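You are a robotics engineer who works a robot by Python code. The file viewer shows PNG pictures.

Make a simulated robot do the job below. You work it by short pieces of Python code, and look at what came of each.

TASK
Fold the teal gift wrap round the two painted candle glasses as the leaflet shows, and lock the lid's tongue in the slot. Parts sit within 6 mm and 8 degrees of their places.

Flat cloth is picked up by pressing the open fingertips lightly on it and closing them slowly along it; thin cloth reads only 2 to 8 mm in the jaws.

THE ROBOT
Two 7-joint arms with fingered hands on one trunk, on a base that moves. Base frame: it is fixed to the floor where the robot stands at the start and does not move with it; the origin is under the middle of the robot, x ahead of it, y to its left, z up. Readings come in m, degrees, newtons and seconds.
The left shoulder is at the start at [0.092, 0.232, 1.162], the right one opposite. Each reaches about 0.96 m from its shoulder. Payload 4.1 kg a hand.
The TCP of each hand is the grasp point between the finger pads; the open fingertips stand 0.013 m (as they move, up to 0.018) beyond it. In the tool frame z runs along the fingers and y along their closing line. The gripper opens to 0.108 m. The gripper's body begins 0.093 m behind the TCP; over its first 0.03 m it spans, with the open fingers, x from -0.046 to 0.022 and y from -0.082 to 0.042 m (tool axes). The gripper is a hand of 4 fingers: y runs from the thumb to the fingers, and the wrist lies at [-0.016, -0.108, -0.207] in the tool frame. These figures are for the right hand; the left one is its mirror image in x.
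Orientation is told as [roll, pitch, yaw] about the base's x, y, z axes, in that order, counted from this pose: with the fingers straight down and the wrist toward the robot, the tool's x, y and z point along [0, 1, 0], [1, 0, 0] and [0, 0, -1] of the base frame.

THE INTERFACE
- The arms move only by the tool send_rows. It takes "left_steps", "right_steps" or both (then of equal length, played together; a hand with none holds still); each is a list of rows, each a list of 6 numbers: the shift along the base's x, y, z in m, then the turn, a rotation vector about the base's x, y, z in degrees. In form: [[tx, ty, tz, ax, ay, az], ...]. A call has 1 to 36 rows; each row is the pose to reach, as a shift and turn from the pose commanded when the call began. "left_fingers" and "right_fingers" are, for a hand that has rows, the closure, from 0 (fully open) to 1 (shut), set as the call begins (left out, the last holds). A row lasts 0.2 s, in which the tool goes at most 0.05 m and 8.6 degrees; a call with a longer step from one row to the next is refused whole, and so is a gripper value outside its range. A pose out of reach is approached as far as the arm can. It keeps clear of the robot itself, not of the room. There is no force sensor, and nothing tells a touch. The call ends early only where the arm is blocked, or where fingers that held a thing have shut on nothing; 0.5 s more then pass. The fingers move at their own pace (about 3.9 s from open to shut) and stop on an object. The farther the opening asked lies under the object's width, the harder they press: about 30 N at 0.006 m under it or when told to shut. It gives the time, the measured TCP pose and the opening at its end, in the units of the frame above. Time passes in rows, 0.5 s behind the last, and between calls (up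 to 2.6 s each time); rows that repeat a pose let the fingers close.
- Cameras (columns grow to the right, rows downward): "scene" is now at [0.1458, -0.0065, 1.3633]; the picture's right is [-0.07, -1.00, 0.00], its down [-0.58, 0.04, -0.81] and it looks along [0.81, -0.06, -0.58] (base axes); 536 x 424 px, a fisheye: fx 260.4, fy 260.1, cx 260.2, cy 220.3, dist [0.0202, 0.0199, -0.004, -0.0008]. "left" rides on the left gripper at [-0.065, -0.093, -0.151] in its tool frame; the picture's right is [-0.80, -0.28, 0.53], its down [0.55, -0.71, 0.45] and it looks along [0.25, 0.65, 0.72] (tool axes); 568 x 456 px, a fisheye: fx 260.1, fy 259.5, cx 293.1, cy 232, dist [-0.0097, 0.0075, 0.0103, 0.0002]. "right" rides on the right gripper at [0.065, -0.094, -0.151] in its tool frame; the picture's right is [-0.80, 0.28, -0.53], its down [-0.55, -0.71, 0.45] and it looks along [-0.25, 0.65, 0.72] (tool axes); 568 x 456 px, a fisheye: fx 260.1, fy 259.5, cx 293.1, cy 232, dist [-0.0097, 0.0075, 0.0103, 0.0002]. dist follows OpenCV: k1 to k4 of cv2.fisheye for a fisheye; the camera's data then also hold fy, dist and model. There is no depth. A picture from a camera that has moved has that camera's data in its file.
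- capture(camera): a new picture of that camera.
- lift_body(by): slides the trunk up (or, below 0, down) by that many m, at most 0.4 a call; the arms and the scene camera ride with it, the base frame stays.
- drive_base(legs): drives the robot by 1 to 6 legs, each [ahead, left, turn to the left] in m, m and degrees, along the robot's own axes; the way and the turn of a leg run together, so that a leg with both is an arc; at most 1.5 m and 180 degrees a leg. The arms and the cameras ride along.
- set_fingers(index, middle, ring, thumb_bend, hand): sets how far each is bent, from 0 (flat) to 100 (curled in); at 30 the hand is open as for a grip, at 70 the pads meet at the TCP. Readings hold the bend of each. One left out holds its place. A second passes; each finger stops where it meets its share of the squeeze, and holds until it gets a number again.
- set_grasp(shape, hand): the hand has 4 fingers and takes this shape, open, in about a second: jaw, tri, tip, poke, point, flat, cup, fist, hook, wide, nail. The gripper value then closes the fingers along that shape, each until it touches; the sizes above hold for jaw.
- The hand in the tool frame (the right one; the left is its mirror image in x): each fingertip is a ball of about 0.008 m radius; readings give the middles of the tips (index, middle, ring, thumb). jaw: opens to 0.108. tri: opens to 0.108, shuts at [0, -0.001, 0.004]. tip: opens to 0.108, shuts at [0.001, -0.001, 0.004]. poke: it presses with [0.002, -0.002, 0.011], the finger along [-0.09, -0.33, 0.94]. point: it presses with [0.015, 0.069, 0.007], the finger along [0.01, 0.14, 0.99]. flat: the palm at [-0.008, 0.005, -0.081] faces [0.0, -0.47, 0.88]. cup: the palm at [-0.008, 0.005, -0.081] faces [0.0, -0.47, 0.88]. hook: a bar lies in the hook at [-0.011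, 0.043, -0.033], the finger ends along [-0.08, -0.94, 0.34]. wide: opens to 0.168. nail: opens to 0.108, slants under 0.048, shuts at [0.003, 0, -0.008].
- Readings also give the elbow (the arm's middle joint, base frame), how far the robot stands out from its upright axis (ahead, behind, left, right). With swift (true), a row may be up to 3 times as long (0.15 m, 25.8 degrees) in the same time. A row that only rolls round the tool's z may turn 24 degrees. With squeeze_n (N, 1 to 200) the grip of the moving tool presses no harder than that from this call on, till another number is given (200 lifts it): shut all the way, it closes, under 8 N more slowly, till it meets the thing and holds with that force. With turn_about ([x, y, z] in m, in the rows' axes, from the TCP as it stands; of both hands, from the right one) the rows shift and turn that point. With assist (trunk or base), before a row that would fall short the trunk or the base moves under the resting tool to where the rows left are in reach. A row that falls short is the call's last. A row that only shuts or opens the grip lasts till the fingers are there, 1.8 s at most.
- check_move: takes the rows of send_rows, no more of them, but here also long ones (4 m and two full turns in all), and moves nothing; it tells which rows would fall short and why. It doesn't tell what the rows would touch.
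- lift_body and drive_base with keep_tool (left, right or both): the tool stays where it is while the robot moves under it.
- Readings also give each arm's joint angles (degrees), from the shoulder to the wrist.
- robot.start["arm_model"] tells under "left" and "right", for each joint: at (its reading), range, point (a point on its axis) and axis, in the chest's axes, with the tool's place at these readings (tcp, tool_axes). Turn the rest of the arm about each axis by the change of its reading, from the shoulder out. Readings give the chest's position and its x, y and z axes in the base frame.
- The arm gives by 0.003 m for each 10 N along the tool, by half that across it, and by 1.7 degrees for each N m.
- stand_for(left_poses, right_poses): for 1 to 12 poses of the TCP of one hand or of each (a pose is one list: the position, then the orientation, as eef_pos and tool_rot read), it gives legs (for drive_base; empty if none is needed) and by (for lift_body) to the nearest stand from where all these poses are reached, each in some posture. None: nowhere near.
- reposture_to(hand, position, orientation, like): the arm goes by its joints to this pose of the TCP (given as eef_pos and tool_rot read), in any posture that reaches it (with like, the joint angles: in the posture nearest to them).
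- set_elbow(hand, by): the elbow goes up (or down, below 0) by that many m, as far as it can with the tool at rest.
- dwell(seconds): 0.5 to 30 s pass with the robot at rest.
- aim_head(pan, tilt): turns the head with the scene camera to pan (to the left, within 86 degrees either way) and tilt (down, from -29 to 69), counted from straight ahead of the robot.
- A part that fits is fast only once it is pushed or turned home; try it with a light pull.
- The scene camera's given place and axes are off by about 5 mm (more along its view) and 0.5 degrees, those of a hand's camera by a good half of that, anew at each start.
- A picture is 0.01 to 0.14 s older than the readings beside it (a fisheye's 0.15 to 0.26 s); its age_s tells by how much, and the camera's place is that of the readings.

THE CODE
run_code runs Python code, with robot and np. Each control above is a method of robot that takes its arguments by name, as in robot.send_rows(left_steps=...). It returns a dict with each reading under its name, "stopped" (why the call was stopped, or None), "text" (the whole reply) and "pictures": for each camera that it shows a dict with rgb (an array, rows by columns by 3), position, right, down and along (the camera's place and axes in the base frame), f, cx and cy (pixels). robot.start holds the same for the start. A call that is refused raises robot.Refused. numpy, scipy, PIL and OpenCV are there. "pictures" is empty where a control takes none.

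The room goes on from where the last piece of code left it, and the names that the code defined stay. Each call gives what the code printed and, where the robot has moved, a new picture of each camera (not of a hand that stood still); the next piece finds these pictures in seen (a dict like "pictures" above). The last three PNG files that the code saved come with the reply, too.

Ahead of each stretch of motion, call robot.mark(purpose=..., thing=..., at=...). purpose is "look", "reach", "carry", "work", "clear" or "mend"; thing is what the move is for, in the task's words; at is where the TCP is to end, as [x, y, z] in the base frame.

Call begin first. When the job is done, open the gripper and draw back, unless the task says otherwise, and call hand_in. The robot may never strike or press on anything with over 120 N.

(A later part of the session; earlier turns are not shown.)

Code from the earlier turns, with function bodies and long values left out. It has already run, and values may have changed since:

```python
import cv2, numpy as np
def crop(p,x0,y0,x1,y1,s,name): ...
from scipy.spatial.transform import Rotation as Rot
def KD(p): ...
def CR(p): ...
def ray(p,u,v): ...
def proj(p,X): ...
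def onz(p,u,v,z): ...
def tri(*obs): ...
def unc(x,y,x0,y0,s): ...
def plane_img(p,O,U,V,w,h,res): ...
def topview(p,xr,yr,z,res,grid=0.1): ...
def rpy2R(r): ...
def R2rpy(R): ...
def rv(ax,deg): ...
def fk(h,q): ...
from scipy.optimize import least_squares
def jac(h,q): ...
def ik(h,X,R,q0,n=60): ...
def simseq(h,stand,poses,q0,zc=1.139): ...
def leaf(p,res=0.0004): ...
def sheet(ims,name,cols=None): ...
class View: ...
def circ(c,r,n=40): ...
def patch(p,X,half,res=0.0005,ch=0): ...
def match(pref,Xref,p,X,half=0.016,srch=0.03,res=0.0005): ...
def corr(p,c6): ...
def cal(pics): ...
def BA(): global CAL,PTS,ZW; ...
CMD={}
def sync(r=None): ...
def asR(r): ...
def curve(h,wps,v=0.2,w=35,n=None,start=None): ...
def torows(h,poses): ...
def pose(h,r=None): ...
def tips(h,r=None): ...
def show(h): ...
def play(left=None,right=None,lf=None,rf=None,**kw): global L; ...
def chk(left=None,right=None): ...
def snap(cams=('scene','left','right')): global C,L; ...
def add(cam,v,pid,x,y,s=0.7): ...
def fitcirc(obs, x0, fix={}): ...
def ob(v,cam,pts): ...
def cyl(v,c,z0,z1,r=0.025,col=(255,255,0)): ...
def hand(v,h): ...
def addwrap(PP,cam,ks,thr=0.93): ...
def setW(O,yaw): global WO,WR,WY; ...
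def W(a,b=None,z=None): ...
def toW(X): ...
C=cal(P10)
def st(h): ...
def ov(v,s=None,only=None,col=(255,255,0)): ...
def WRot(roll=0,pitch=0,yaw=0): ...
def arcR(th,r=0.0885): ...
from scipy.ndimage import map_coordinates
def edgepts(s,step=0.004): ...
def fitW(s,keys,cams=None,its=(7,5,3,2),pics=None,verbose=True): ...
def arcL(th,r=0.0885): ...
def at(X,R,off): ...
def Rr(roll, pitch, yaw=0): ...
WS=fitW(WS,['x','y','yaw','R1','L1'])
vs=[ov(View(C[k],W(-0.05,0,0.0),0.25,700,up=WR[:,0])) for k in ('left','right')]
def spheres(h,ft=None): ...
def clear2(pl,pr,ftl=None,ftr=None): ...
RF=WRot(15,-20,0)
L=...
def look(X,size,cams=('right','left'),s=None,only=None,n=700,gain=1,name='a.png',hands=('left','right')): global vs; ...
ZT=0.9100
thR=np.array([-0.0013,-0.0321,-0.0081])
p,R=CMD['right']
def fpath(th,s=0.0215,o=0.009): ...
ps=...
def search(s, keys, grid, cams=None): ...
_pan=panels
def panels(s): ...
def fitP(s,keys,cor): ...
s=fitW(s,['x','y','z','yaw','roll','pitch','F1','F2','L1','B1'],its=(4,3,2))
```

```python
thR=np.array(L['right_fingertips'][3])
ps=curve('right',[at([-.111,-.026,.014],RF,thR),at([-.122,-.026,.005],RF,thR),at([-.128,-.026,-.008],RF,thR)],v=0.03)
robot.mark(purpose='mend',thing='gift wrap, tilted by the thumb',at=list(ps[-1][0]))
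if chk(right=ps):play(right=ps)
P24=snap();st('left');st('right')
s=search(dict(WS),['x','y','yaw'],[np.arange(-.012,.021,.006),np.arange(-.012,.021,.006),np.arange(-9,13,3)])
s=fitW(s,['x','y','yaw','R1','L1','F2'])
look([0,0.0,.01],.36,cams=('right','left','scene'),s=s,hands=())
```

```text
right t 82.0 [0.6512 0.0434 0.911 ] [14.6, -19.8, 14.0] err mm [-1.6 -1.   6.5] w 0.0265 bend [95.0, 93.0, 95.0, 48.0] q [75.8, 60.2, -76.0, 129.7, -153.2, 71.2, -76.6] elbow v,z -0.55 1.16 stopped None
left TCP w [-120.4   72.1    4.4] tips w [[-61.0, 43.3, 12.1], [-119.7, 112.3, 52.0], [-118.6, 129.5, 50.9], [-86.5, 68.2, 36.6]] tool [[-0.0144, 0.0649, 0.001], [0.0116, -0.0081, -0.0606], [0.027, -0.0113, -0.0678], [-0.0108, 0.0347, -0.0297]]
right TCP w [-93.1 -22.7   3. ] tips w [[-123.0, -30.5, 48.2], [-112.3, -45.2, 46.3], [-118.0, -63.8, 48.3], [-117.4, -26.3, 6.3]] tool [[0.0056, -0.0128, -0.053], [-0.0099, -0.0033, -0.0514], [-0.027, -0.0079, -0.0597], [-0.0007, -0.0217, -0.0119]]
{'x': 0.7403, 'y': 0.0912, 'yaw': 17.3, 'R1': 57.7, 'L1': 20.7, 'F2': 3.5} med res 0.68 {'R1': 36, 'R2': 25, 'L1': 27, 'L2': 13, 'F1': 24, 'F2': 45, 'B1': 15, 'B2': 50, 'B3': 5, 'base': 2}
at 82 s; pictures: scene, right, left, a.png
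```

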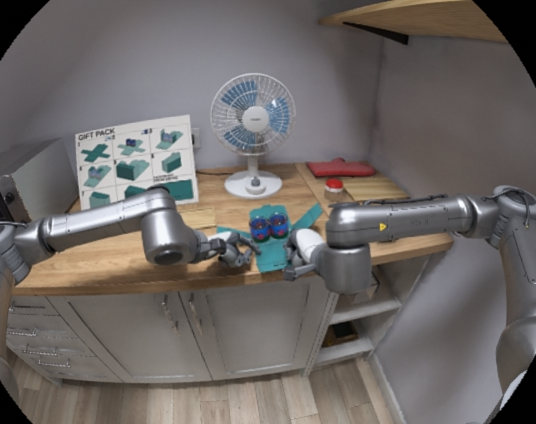

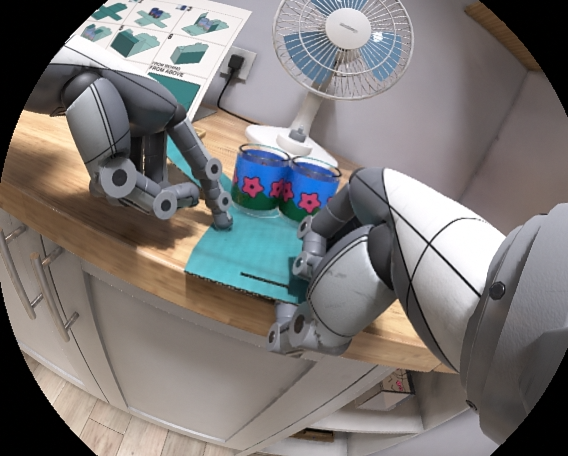

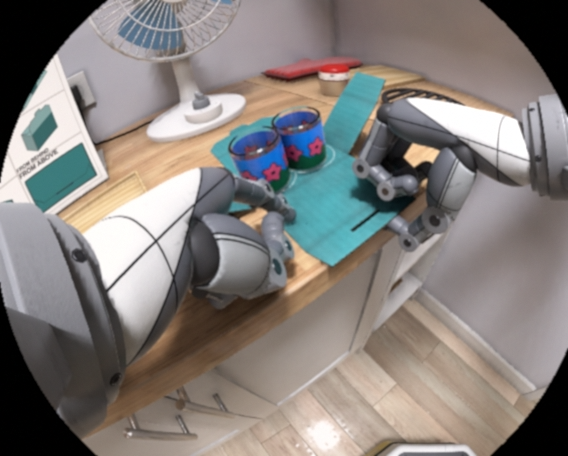

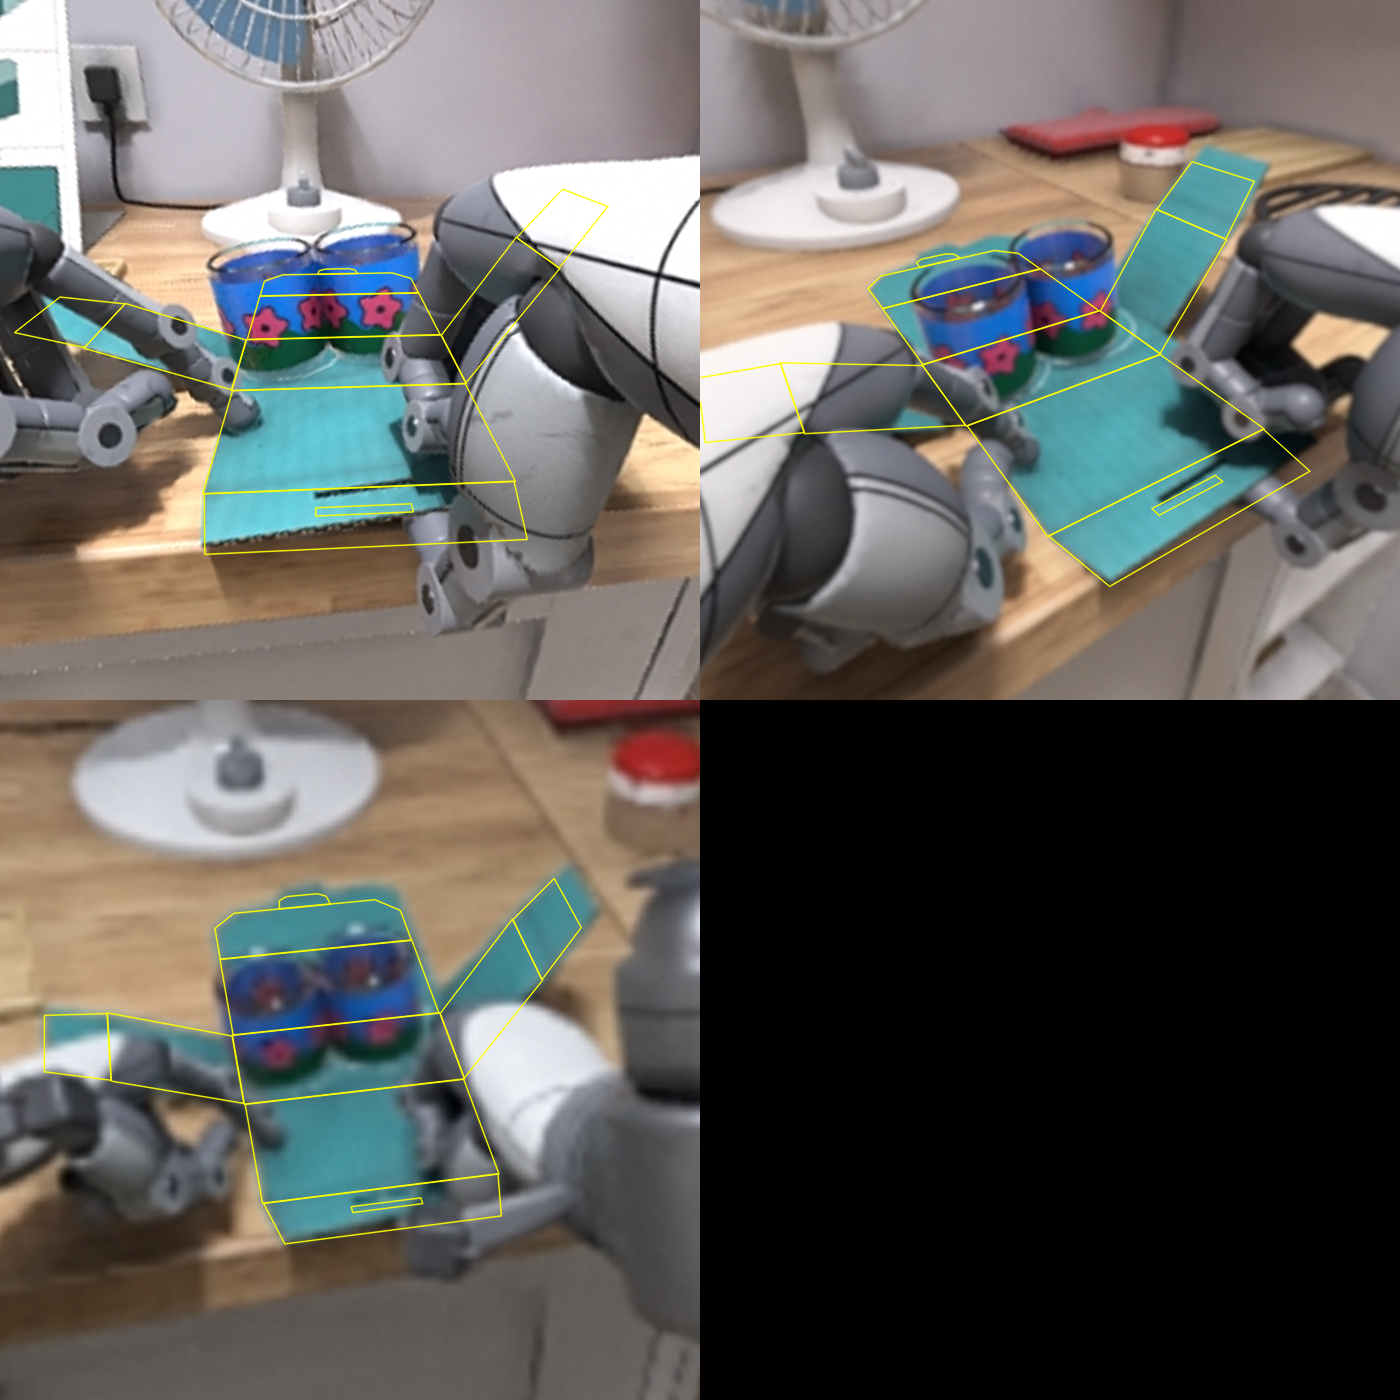

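```python
p,R=CMD['right']
ps=curve('right',[(p+WR@[-0.001,0,0.009],None),(p+WR@[-0.010,0,0.006],None),(p+WR@[-0.018,0,-0.002],None)],v=0.02)
play(right=ps)
P25=snap();st('left');st('right')
s=fitW(dict(s,R1=43,L1=32,F2=0),['x','y','yaw','R1','L1','F2'])
look([0,0.0,.01],.3,cams=('right','left','scene'),s=s,hands=())
```

```text
right t 84.2 [0.6365 0.0407 0.9046] [14.8, -19.9, 13.8] err mm [1.2 0.7 2.1] w 0.0303 bend [95.0, 93.0, 95.0, 48.0] q [74.5, 59.8, -76.1, 132.8, -155.2, 74.1, -75.0] elbow v,z -0.55 1.15 stopped None
left TCP w [-120.9   72.2    2.8] tips w [[-57.9, 41.9, 10.8], [-119.4, 112.1, 50.5], [-118.1, 129.3, 49.5], [-86.6, 67.8, 34.6]] tool [[-0.0149, 0.0688, 0.0], [0.0116, -0.0081, -0.0606], [0.027, -0.0113, -0.0678], [-0.0108, 0.0347, -0.0297]]
right TCP w [-108.   -21.7   -3.4] tips w [[-138.1, -29.6, 41.8], [-127.4, -44.2, 39.8], [-133.1, -62.9, 41.7], [-136.6, -25.1, -3.9]] tool [[0.0056, -0.0128, -0.053], [-0.0099, -0.0033, -0.0514], [-0.027, -0.0079, -0.0597], [-0.0011, -0.027, -0.0099]]
{'x': 0.7403, 'y': 0.0909, 'yaw': 18.2, 'R1': 42.2, 'L1': 29.4, 'F2': -0.9} med res 0.41 {'R1': 44, 'R2': 44, 'L1': 25, 'L2': 17, 'F1': 33, 'F2': 68, 'B1': 14, 'B2': 70, 'B3': 9, 'slot': 16}
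at 84 s; pictures: scene, right, left, a.png
```

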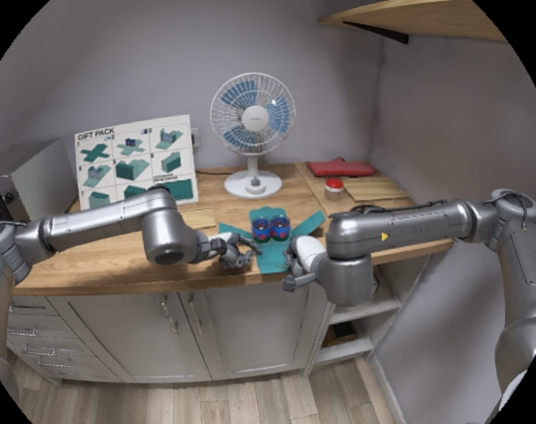

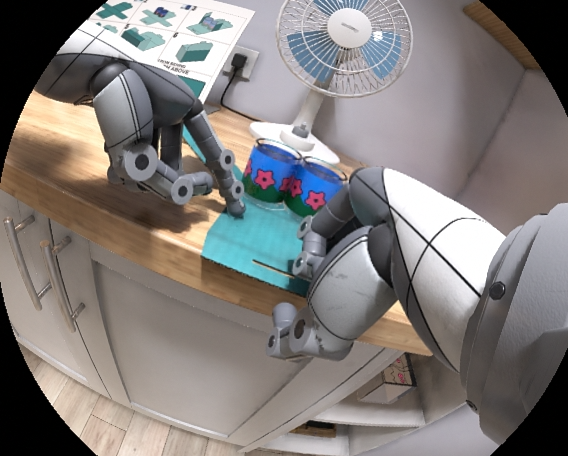

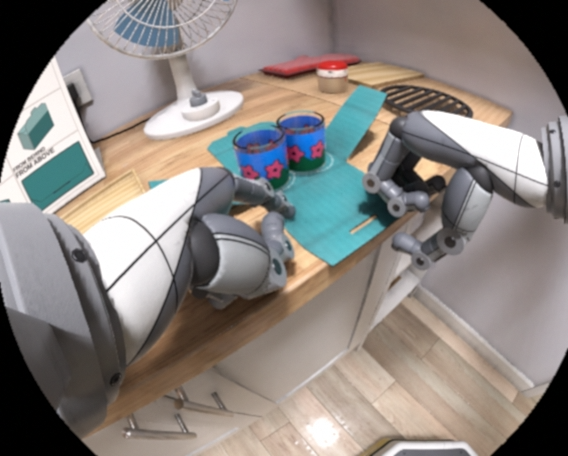

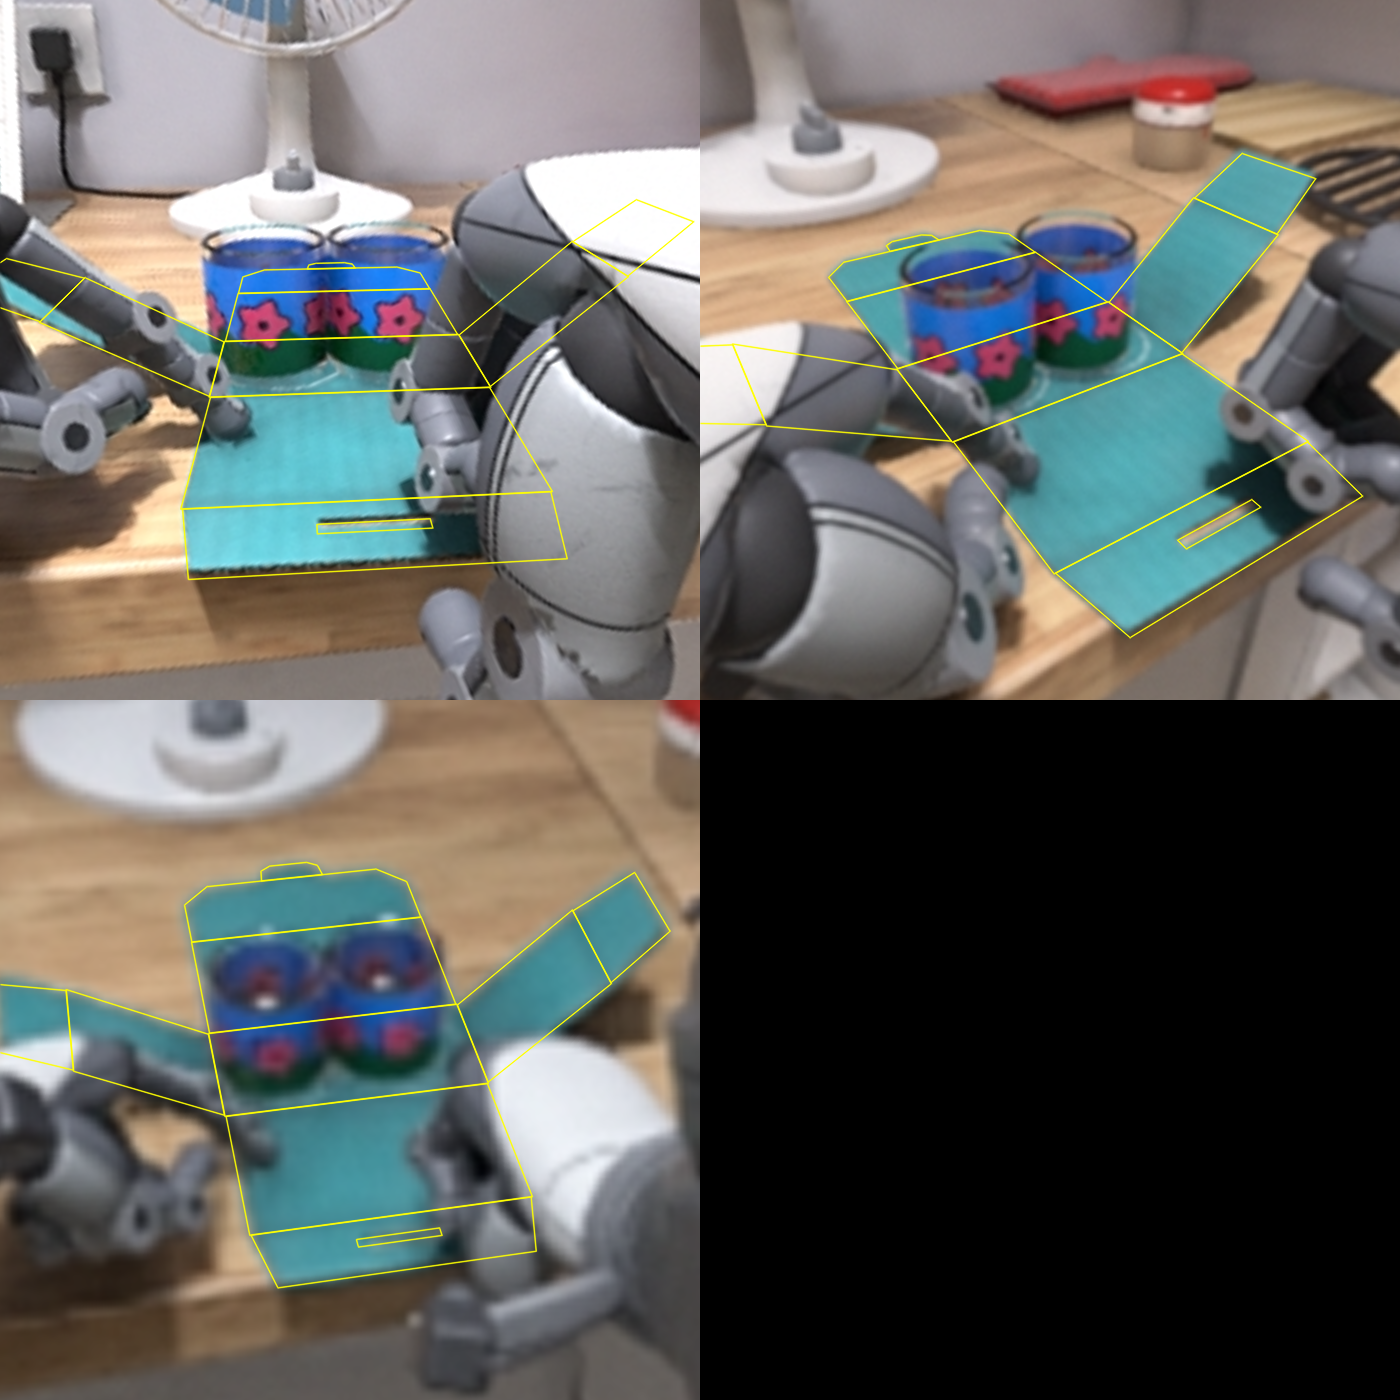

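```python
WS=dict(s,F2=0);setW([WS['x'],WS['y'],0.908],WS['yaw'])
print(toW(np.r_[fitcirc(ob(vs[1],'left',[(198,270),(230,250),(270,247),(310,255),(338,278),(310,300),(270,304),(225,294)]),[.73,.12,.967,.024],{2:(.967,1e-4),3:(.024,.0003)})[:3]]))
print(toW(np.r_[fitcirc(ob(vs[1],'left',[(317,233),(345,215),(380,212),(415,219),(438,238),(415,257),(380,260),(340,252)]),[.73,.12,.967,.024],{2:(.967,1e-4),3:(.024,.0003)})[:3]]))
print('edge',toW([[0.699,-0.1305,.908],[0.5463,0.2721,.908]]));st('left');st('right')
CMD['right']=pose('right')
ixL=np.array([-0.0012,0.0609,0.003]);ftL=[ixL,[.009,-.004,-.05],[.027,-.007,-.06],[.007,-.061,.0025]]
RA=WRot(-33,0,-35);AB=0.016
p,R=CMD['left']
pl=curve('left',[(p+[0,0,0.02],None),at([-.066,.035,.04],WRot(-30,0,-25),ixL)],v=0.08)
pl2=curve('left',[at([-.064,AB,.02],RA,ixL),at([-.064,AB,.0065],RA,ixL)],v=0.05,start=pl[-1])
thJ=np.array([-0.003,-0.033,0.003]);ftR=L['right_fingertips'][:3]+[thJ]
RF=WRot(20,-20,0)
def fpath(th,s=0.023,o=0.008,b=0.012):
    t=np.radians(th);return at([-0.0982-s*np.cos(t)-o*np.sin(t),b,0.0025+s*np.sin(t)-o*np.cos(t)],RF,thJ)
clear2(pl+pl2,[CMD['right']],ftl=ftL);clear2(pl2[-1:],[fpath(t) for t in range(0,150,15)],ftl=ftL,ftr=ftR)
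c,r_,n_=spheres('left',ftL);X=toW(pl2[-1][0]+c@RA.T)
for x,n in zip(X,n_):
    if x[2]<0.06:print(n,np.round(x*1000))
print(chk(left=pl+pl2),chk(right=curve('right',[at([-.14,.012,-.012],RF,thJ)])))
```

```text
[-0.0107  0.037   0.059 ]
[-0.0028 -0.0157  0.059 ]
edge [[-0.1083 -0.1975  0.    ]
 [-0.1279  0.2326  0.    ]]
left TCP w [-120.8   79.1    2.8] tips w [[-60.0, 44.6, 10.8], [-116.6, 118.8, 50.5], [-114.1, 135.9, 49.5], [-86.9, 72.4, 34.6]] tool [[-0.0149, 0.0688, 0.0], [0.0116, -0.0081, -0.0606], [0.027, -0.0113, -0.0678], [-0.0108, 0.0347, -0.0297]]
right TCP w [-114.3  -15.4   -3.4] tips w [[-144.8, -21.2, 41.8], [-135.1, -36.6, 39.8], [-142.1, -54.7, 41.7], [-143.1, -16.8, -3.9]] tool [[0.0056, -0.0128, -0.053], [-0.0099, -0.0033, -0.0514], [-0.027, -0.0079, -0.0597], [-0.0011, -0.027, -0.0099]]
hand-hand clearance (0.04, 5, 'f0', 'f0')
hand-hand clearance (0.012, 9, 'f0', 'thumb')
thumb [-143.  111.   49.]
thumb [-144.  108.   44.]
thumb [-148.  104.   34.]
thumb [-152.  100.   23.]
thumb [-156.   96.   13.]
thumb [-160.   92.    2.]
f0 [-46.  34.  54.]
f0 [-46.  34.  54.]
f0 [-50.  30.  42.]
f0 [-55.  25.  30.]
f0 [-59.  21.  18.]
f0 [-64.  16.   7.]
f1 [-59.  58.  46.]
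f1 [-59.  58.  46.]
f1 [-68.  65.  46.]
f1 [-77.  71.  45.]
f1 [-86.  77.  45.]
f1 [-96.  84.  45.]
f2 [-47.  85.  55.]
f2 [-54.  74.  36.]
f2 [-54.  74.  36.]
f2 [-62.  81.  38.]
f2 [-70.  88.  40.]
f2 [-78.  95.  42.]
f2 [-86. 102.  44.]
True True
at 84 s; pictures: scene
```

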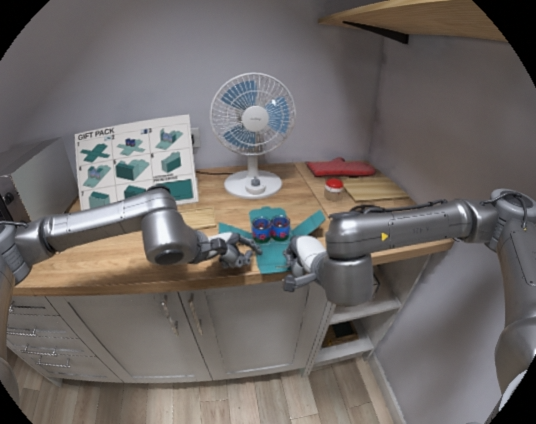

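```python
RA=WRot(-33,-12,-35)
pl=curve('left',[(p+[0,0,0.012],None),at([-.068,.034,.035],WRot(-30,-8,-25),ixL)],v=0.08)
robot.mark(purpose='mend',thing='front panel of the gift wrap, to hold it down',at=list(at([-.064,AB,.0065],RA,ixL)[0]))
play(left=pl,squeeze_n=200)
L=robot.set_grasp(shape='tip',hand='left');print(L['left_fingertips'],L['left_bend'])
play(right=curve('right',[at([-.146,0.0,-.008],RF,thJ)],v=0.06),squeeze_n=200)
L=robot.set_fingers(thumb_bend=52,hand='right');print(L['right_fingertips'],L['right_bend'],L['left_fingertips'])
st('left');st('right')
P26=snap();look([-.09,0.01,.01],.18,s=WS,only='Fs')
```

```text
left t 85.4 [0.6052 0.1127 0.9373] [-30.1, -8.2, -6.5] err mm [-0.1  0.9  0.8] w 0.1038 bend [28.0, 99.0, 100.0, 99.0] q [69.1, 53.8, -64.4, 113.5, -120.2, 42.9, -110.5] elbow v,z 0.39 1.11 stopped None
[[-0.0009, 0.0591, 0.0038], [0.0098, -0.0051, -0.0517], [0.0265, -0.0079, -0.0608], [0.0066, -0.0561, 0.0034]] [31.0, 94.0, 96.0, 31.0]
right t 87.4 [0.6292 0.0569 0.9139] [19.9, -20.2, 18.5] err mm [-0.1  0.5 -1. ] w 0.0303 bend [95.0, 93.0, 95.0, 48.0] q [74.3, 62.2, -75.9, 132.7, -155.7, 63.8, -74.7] elbow v,z -0.56 1.16 stopped None
[[0.0056, -0.0128, -0.053], [-0.0099, -0.0033, -0.0514], [-0.027, -0.0079, -0.0597], [-0.0015, -0.0293, 0.0013]] [95.0, 93.0, 95.0, 20.0] [[-0.0002, 0.0606, 0.003], [0.01, -0.0036, -0.051], [0.0268, -0.0071, -0.06], [0.0069, -0.0617, 0.0021]]
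left TCP w [-121.4   62.8   29.4] tips w [[-67.3, 36.0, 35.5], [-115.3, 97.7, 67.6], [-110.4, 116.4, 66.5], [-174.2, 92.5, 15.5]] tool [[-0.0002, 0.0606, 0.003], [0.01, -0.0036, -0.051], [0.0268, -0.0071, -0.06], [0.0069, -0.0617, 0.0021]]
right TCP w [-116.1    2.2    5.8] tips w [[-145.8, -10.9, 50.0], [-134.5, -24.9, 46.8], [-139.3, -43.8, 47.1], [-143.1, 1.0, -5.9]] tool [[0.0056, -0.0128, -0.053], [-0.0099, -0.0033, -0.0514], [-0.027, -0.0079, -0.0597], [-0.0015, -0.0293, 0.0013]]
at 89 s; pictures: scene, right, left, a.png
```

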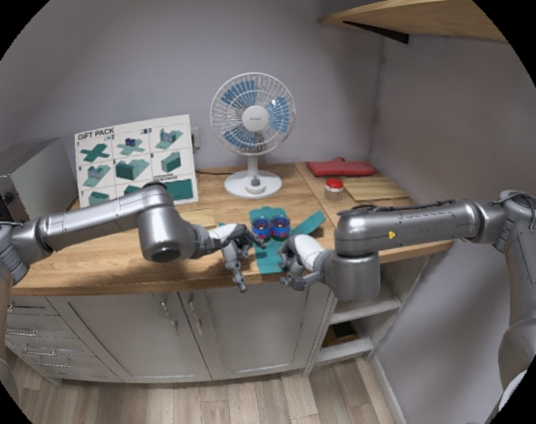

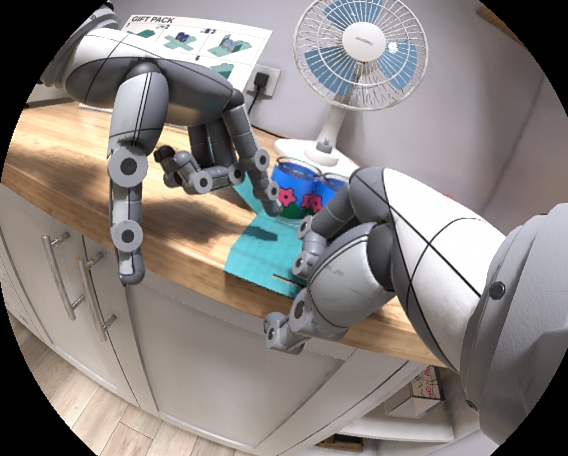

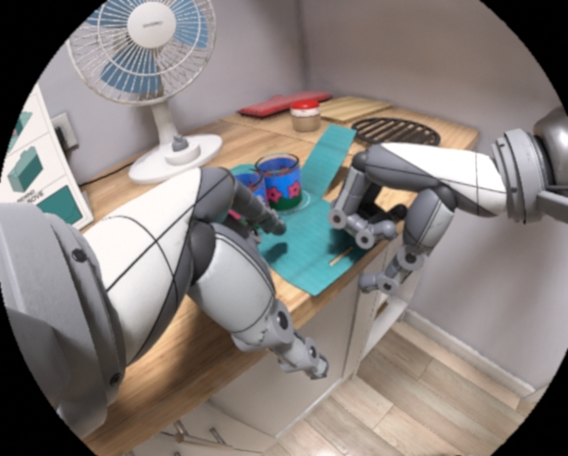

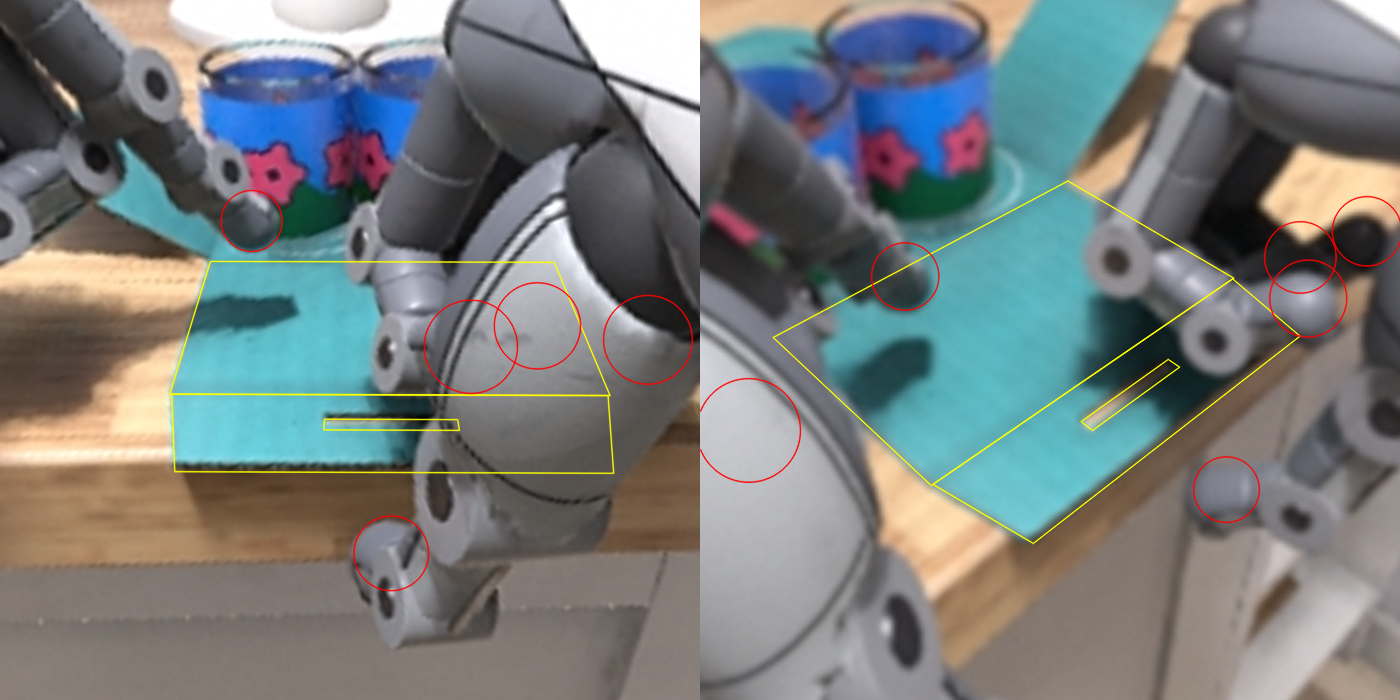

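```python
ixL=np.array([-0.0002,0.0606,0.003])
pl2=curve('left',[at([-.063,AB,.02],RA,ixL),at([-.063,AB,.008],RA,ixL)],v=0.05)
pl2+=[at([-.063-d,AB,z],RA,ixL) for d,z in((.002,.007),(.006,.007),(.010,.007),(.012,.0055))]
if chk(left=pl2):play(left=pl2)
P27=snap();WS=fitW(dict(WS,x=W(-.01,0,0)[0],y=W(-.01,0,0)[1]),['x','y','yaw']);setW([WS['x'],WS['y'],0.908],WS['yaw']);st('left');st('right');print(L['right_bend'])
look([-.09,0.01,.01],.18,s=WS,only='Fs')
```

```text
left t 90.9 [0.6087 0.1028 0.9065] [-33.2, -12.3, -16.5] err mm [1.3 1.  3.2] w 0.1001 bend [29.0, 93.0, 95.0, 32.0] q [66.4, 53.4, -71.1, 106.0, -106.0, 25.1, -134.4] elbow v,z 0.39 1.09 stopped None
{'x': 0.7377, 'y': 0.0902, 'yaw': 18.3} med res 0.43 {'R1': 42, 'R2': 44, 'L1': 15, 'L2': 18, 'F1': 24, 'F2': 69, 'B1': 5, 'B2': 40, 'B3': 5, 'slot': 15, 'base': 1}
left TCP w [-118.5   52.5   -1.5] tips w [[-67.8, 16.1, 10.8], [-107.2, 88.8, 34.1], [-98.9, 106.2, 31.7], [-164.4, 90.1, -20.1]] tool [[-0.0001, 0.0636, 0.0016], [0.01, -0.0036, -0.051], [0.0268, -0.0071, -0.06], [0.0069, -0.0617, 0.0021]]
right TCP w [-113.4    2.5    5.8] tips w [[-143.1, -10.5, 50.0], [-131.8, -24.5, 46.8], [-136.7, -43.4, 47.1], [-156.9, -1.6, -15.8]] tool [[0.0056, -0.0128, -0.053], [-0.0099, -0.0033, -0.0514], [-0.027, -0.0079, -0.0597], [-0.0055, -0.0483, 0.0037]]
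[95.0, 93.0, 95.0, 16.0]
at 91 s; pictures: scene, right, left, a.png
```

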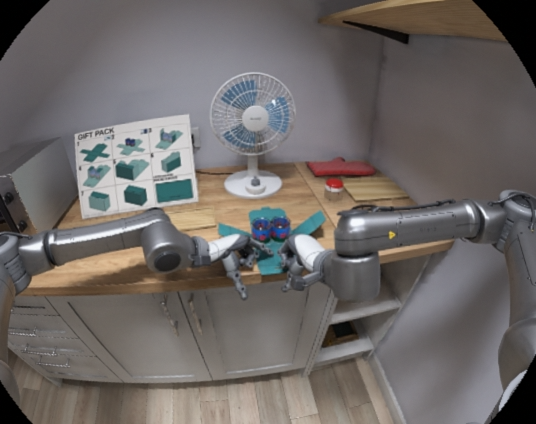

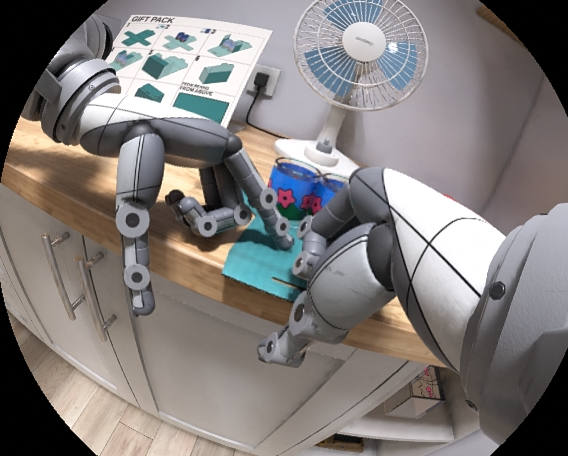

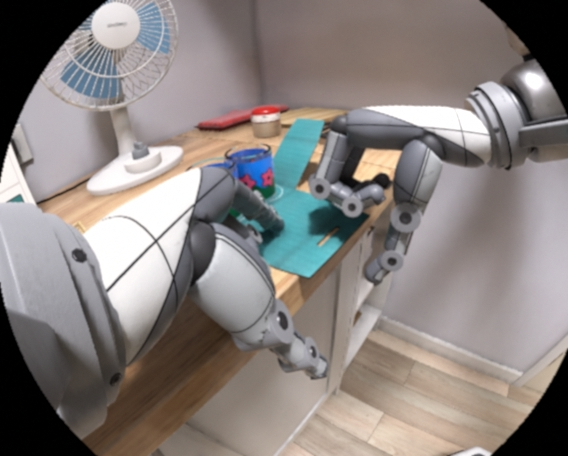

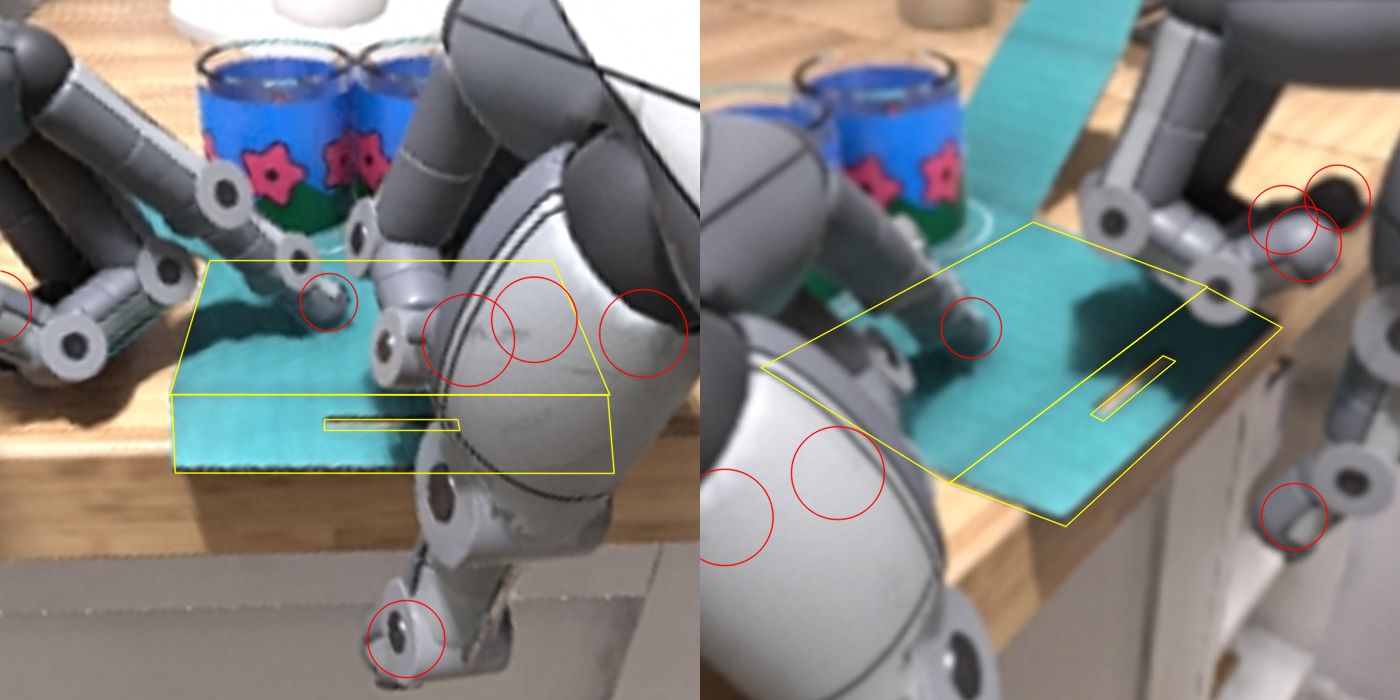

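```python
for i in range(2):
    L=robot.dwell(seconds=1.5);print(L['time_s'],L['right_fingertips'][3],L['right_bend'],L['left_fingertips'][0])
st('left');st('right')
P28=snap();look([-.11,0.01,.0],.18,s=WS,only='Fs')
```

```text
92.6 [-0.0055, -0.0483, 0.0037] [95.0, 93.0, 95.0, 16.0] [-0.0011, 0.0602, 0.0032]
94.2 [-0.0055, -0.0483, 0.0037] [95.0, 93.0, 95.0, 16.0] [-0.0006, 0.0584, 0.004]
left TCP w [-117.6   53.3   -0.6] tips w [[-72.0, 18.1, 9.5], [-106.5, 89.8, 34.9], [-98.2, 107.1, 32.4], [-163.3, 90.8, -19.8]] tool [[-0.0006, 0.0584, 0.004], [0.01, -0.0036, -0.051], [0.0268, -0.0071, -0.06], [0.0069, -0.0617, 0.0021]]
right TCP w [-113.6    2.3    5.8] tips w [[-143.3, -10.7, 50.0], [-132.0, -24.7, 46.8], [-136.9, -43.6, 47.1], [-157.1, -1.8, -15.8]] tool [[0.0056, -0.0128, -0.053], [-0.0099, -0.0033, -0.0514], [-0.027, -0.0079, -0.0597], [-0.0055, -0.0483, 0.0037]]
at 94 s; pictures: scene, a.png
```

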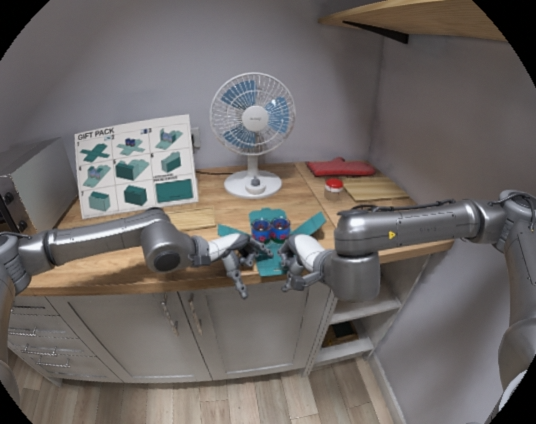

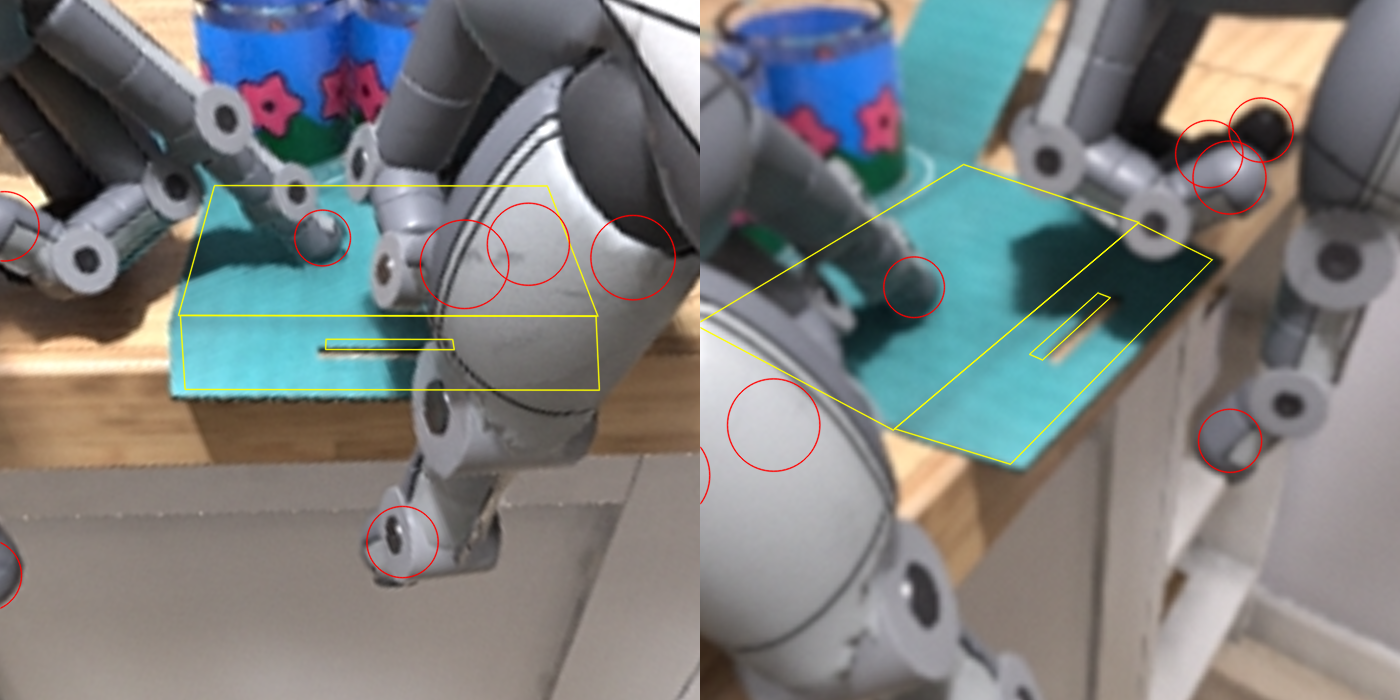

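```python
ZT=0.9105
WS=fitW(dict(WS,x=W(-.005,0,0)[0],y=W(-.005,0,0)[1]),['x','y','yaw']);setW([WS['x'],WS['y'],0.908],WS['yaw']);st('left')
thJ=np.array(L['right_fingertips'][3]);PB=float(toW(tips('left')[0])[1])-0.002
def fpath(th,s=0.0225,o=0.0078):
    t=np.radians(th);return at([-0.0982-s*np.cos(t)-o*np.sin(t),PB,0.0025+s*np.sin(t)-o*np.cos(t)],RF,thJ)
ps=curve('right',[at([-.127,PB,-.014],RF,thJ)],v=0.06)+[at([-.1265,PB,-.008],RF,thJ),at([-.126,PB,-.002],RF,thJ),at([-.1245,PB,.004],RF,thJ),fpath(38,.024),fpath(52),fpath(62)]
p,R=CMD['left'];pl=[(p+[0,0,-0.001],R)]*len(ps)
clear2(pl,ps+[fpath(145)])
robot.mark(purpose='work',thing='slotted front flap of the gift wrap',at=list(fpath(145)[0]))
if chk(pl,ps):play(pl,ps)
st('left');st('right');P29=snap();s=fitW(dict(WS,F2=58),['x','y','yaw'],its=(4,3,2))
look([-.085,0,.01],.16,s=s,only='Fs',hands=())
```

```text
{'x': 0.7322, 'y': 0.0894, 'yaw': 17.9} med res 0.45 {'R1': 40, 'R2': 42, 'L1': 6, 'L2': 17, 'F1': 24, 'F2': 70, 'B1': 7, 'B2': 40, 'B3': 5, 'base': 2, 'slot': 15}
left TCP w [-112.5   51.5   -0.6] tips w [[-66.6, 16.6, 9.5], [-101.7, 88.1, 34.9], [-93.5, 105.4, 32.4], [-158.5, 88.6, -19.8]] tool [[-0.0006, 0.0584, 0.004], [0.01, -0.0036, -0.051], [0.0268, -0.0071, -0.06], [0.0069, -0.0617, 0.0021]]
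hand-hand clearance (0.002, 10, 'f0', 'thumb')
left t 97.3 [0.609  0.1039 0.907 ] [-33.2, -13.0, -16.6] err mm [1.6 2.1 4.7] w 0.0991 bend [33.0, 93.0, 95.0, 32.0] q [66.2, 53.5, -70.8, 106.2, -106.4, 24.7, -134.3] elbow v,z 0.39 1.10 stopped None
right t 97.3 [0.6563 0.0845 0.9482] [20.0, -20.1, 18.6] err mm [-1.5 -0.6 -0.1] w 0.0586 bend [95.0, 93.0, 95.0, 16.0] q [79.1, 60.0, -74.5, 126.1, -148.7, 61.5, -78.5] elbow v,z -0.55 1.18 stopped None
left TCP w [-112.8   51.7   -1. ] tips w [[-66.8, 16.8, 9.2], [-102.0, 88.3, 34.4], [-93.8, 105.7, 32.0], [-158.7, 88.8, -20.3]] tool [[-0.0006, 0.0584, 0.004], [0.01, -0.0036, -0.051], [0.0268, -0.0071, -0.06], [0.0069, -0.0617, 0.0021]]
right TCP w [-73.7  18.7  40.2] tips w [[-103.3, 5.4, 84.4], [-91.9, -8.4, 81.2], [-96.7, -27.4, 81.5], [-129.9, 12.0, 16.5]] tool [[0.0056, -0.0128, -0.053], [-0.0099, -0.0033, -0.0514], [-0.027, -0.0079, -0.0597], [-0.0066, -0.061, 0.0007]]
{'x': 0.7314, 'y': 0.0887, 'yaw': 17.9} med res 0.33 {'R1': 8, 'R2': 13, 'L1': 17, 'L2': 22, 'F1': 47, 'F2': 14, 'B1': 4, 'B2': 34, 'B3': 5, 'base': 1}
at 97 s; pictures: scene, right, a.png
```

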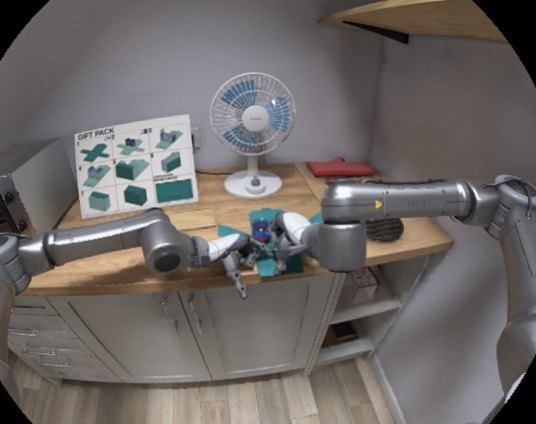

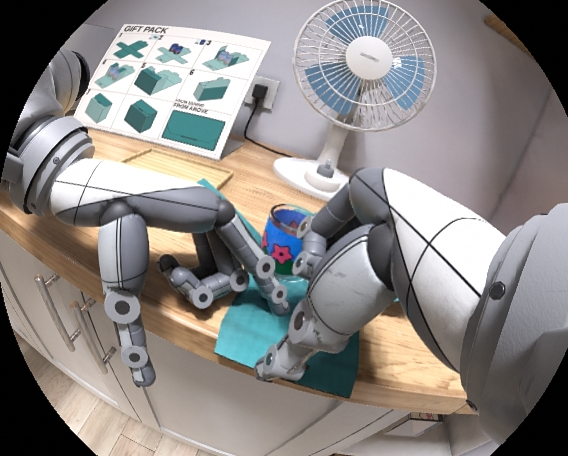

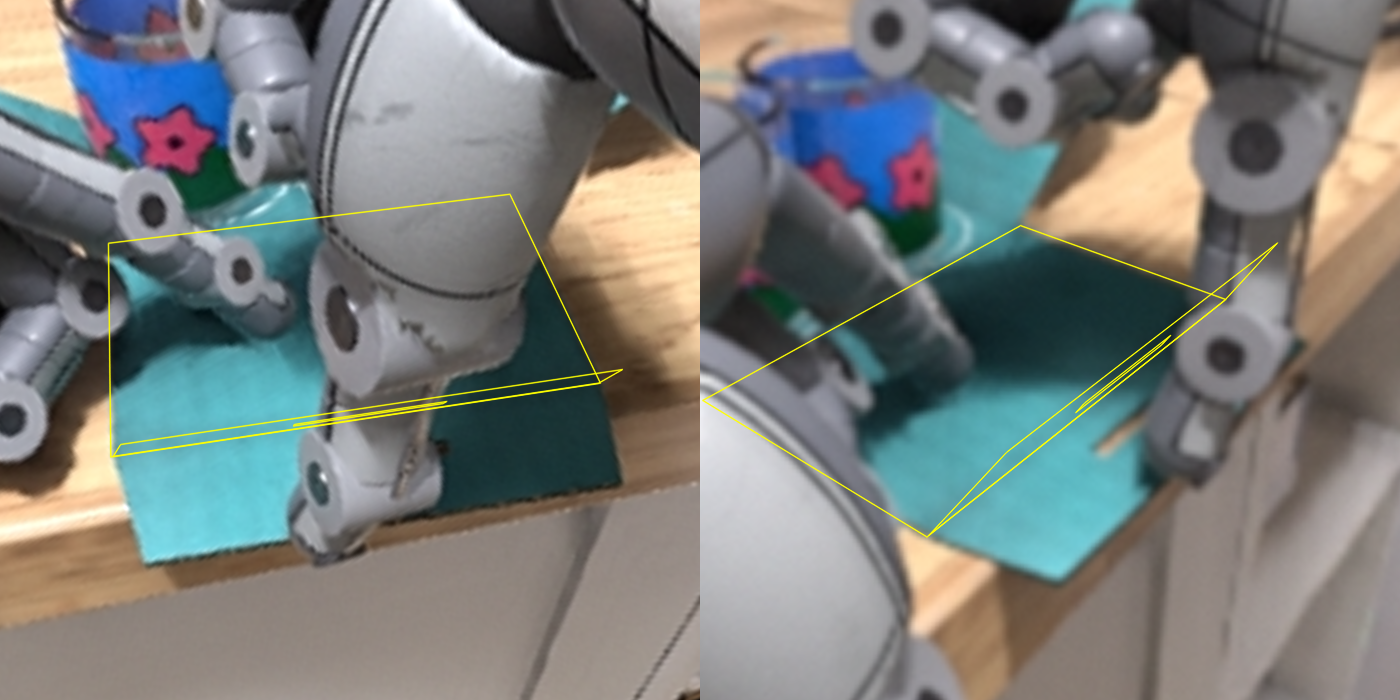

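```python
for i in range(2):
    L=robot.dwell(seconds=0.7);print(L['time_s'],L['right_fingertips'][3],L['right_bend'],L['left_fingertips'][0])
print(L['text'])
```

```text
100.1 [-0.0066, -0.061, 0.0007] [95.0, 93.0, 95.0, 16.0] [-0.0006, 0.0584, 0.004]
100.8 [-0.0066, -0.061, 0.0007] [95.0, 93.0, 95.0, 16.0] [-0.0006, 0.0584, 0.004]
time_s: 100.8
left_eef_pos: [0.609, 0.1039, 0.907]
left_tool_rot: [-33.2, -13.0, -16.6]
left_width: 0.0991
left_shape: tip
left_bend: [33.0, 93.0, 95.0, 32.0]
left_fingertips: [[-0.0006, 0.0584, 0.004], [0.01, -0.0036, -0.051], [0.0268, -0.0071, -0.06], [0.0069, -0.0617, 0.0021]]
left_joint angles: [66.2, 53.5, -70.8, 106.2, -106.4, 24.7, -134.3]
left_elbow: [0.3219, 0.537, 1.0951]
right_eef_pos: [0.6563, 0.0845, 0.9482]
right_tool_rot: [20.0, -20.1, 18.6]
right_width: 0.0586
right_shape: fingers
right_bend: [95.0, 93.0, 95.0, 16.0]
right_fingertips: [[0.0056, -0.0128, -0.053], [-0.0099, -0.0033, -0.0514], [-0.027, -0.0079, -0.0597], [-0.0066, -0.061, 0.0007]]
right_joint angles: [79.1, 60.0, -74.5, 126.1, -148.7, 61.5, -78.5]
right_elbow: [0.5654, -0.3723, 1.178]
trunk travel left (down, up): [-0.645, 0.295]
robot x, y, heading: [0.0644, -0.012, 15.3]
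stands out: [0.635, 0.289, 0.533, 0.547]
chest position: [0.0685, -0.0124, 1.1381]
chest axes: [[0.9651, 0.2619, -0.0039], [-0.2619, 0.9651, 0.0001], [0.0038, 0.0009, 1.0]]
head pan, tilt: [-3.9, 35.5]
at 101 s; pictures: scene
```

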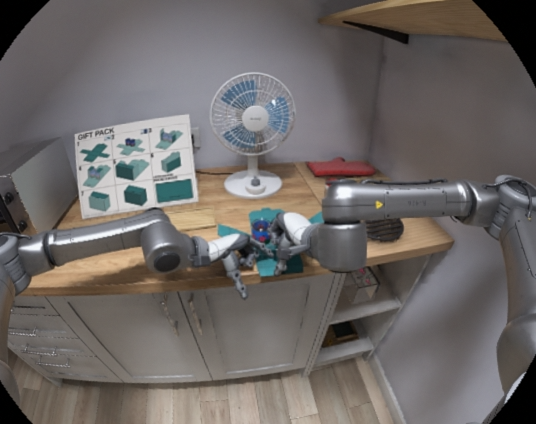

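```python
robot.mark(purpose='mend',thing='slotted front flap of the gift wrap',at=list(W(-.1,0.004,0.004)))
thT=np.array([-0.002,-0.0285,0.003]);RF=WRot(20,-20,0)
ps=curve('right',[at([-.14,0.0,.03],RF,thT)],v=0.06)
play(right=ps)
ps2=curve('right',[at([-.143,0.002,.01],RF,thT),at([-.139,0.002,-.006],RF,thT),at([-.129,0.002,-.008],RF,thT)],v=0.05)
print(chk(right=ps2));st('right')
p,R=CMD['right'];print('open index would be at',toW(p+R@[0,.061,.003]))
```

```text
right t 102.2 [0.62   0.0548 0.9499] [20.0, -20.2, 18.6] err mm [-3.  -0.2 -1.1] w 0.0586 bend [95.0, 93.0, 95.0, 16.0] q [78.6, 64.3, -74.4, 134.5, -149.8, 64.8, -75.2] elbow v,z -0.57 1.18 stopped None
True
right TCP w [-117.4    1.5   41.9] tips w [[-147.1, -11.7, 86.0], [-135.7, -25.6, 82.9], [-140.4, -44.5, 83.2], [-173.5, -5.1, 18.1]] tool [[0.0056, -0.0128, -0.053], [-0.0099, -0.0033, -0.0514], [-0.027, -0.0079, -0.0597], [-0.0066, -0.061, 0.0007]]
open index would be at [-0.0561  0.0019  0.0613]
at 102 s; pictures: scene, right
```

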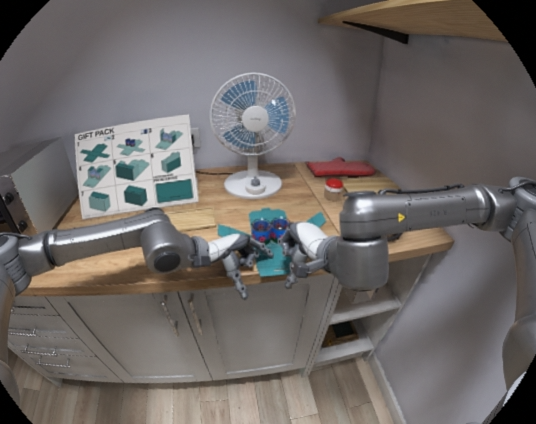

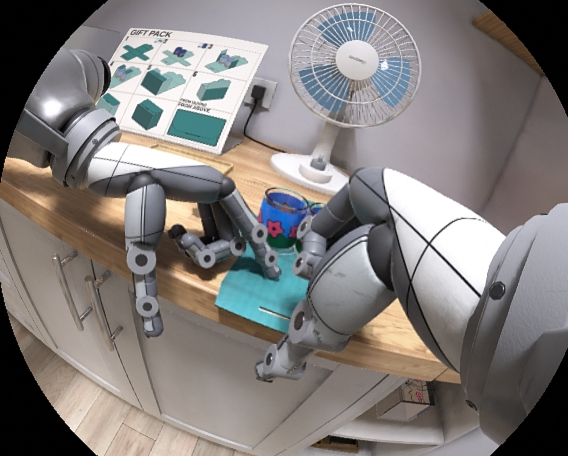

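```python
L=robot.set_grasp(shape='tip',hand='right')
play(right=curve('right',[at([-.143,0.002,.01],RF,thT),at([-.141,0.002,-.004],RF,thT)],n=12),rf=0.62,squeeze_n=200)
st('right');P30=snap();look([-.1,0,.01],.16,s=WS,only='Fs')
```

```text
right t 107.8 [0.6198 0.0556 0.9165] [20.1, -20.2, 17.9] err mm [-1.7 -1.  -0.5] w 0.0412 bend [55.0, 93.0, 95.0, 54.0] q [74.4, 61.9, -75.6, 134.1, -155.6, 65.9, -73.8] elbow v,z -0.56 1.16 stopped None
right TCP w [-117.3    2.4    8.5] tips w [[-89.6, 4.4, 14.8], [-135.9, -24.6, 49.5], [-141.0, -43.7, 48.9], [-143.0, 2.2, -5.1]] tool [[0.0007, 0.0282, 0.0041], [-0.0099, -0.0033, -0.0514], [-0.0274, -0.0083, -0.0591], [-0.0015, -0.0288, 0.0036]]
at 108 s; pictures: scene, right, a.png
```

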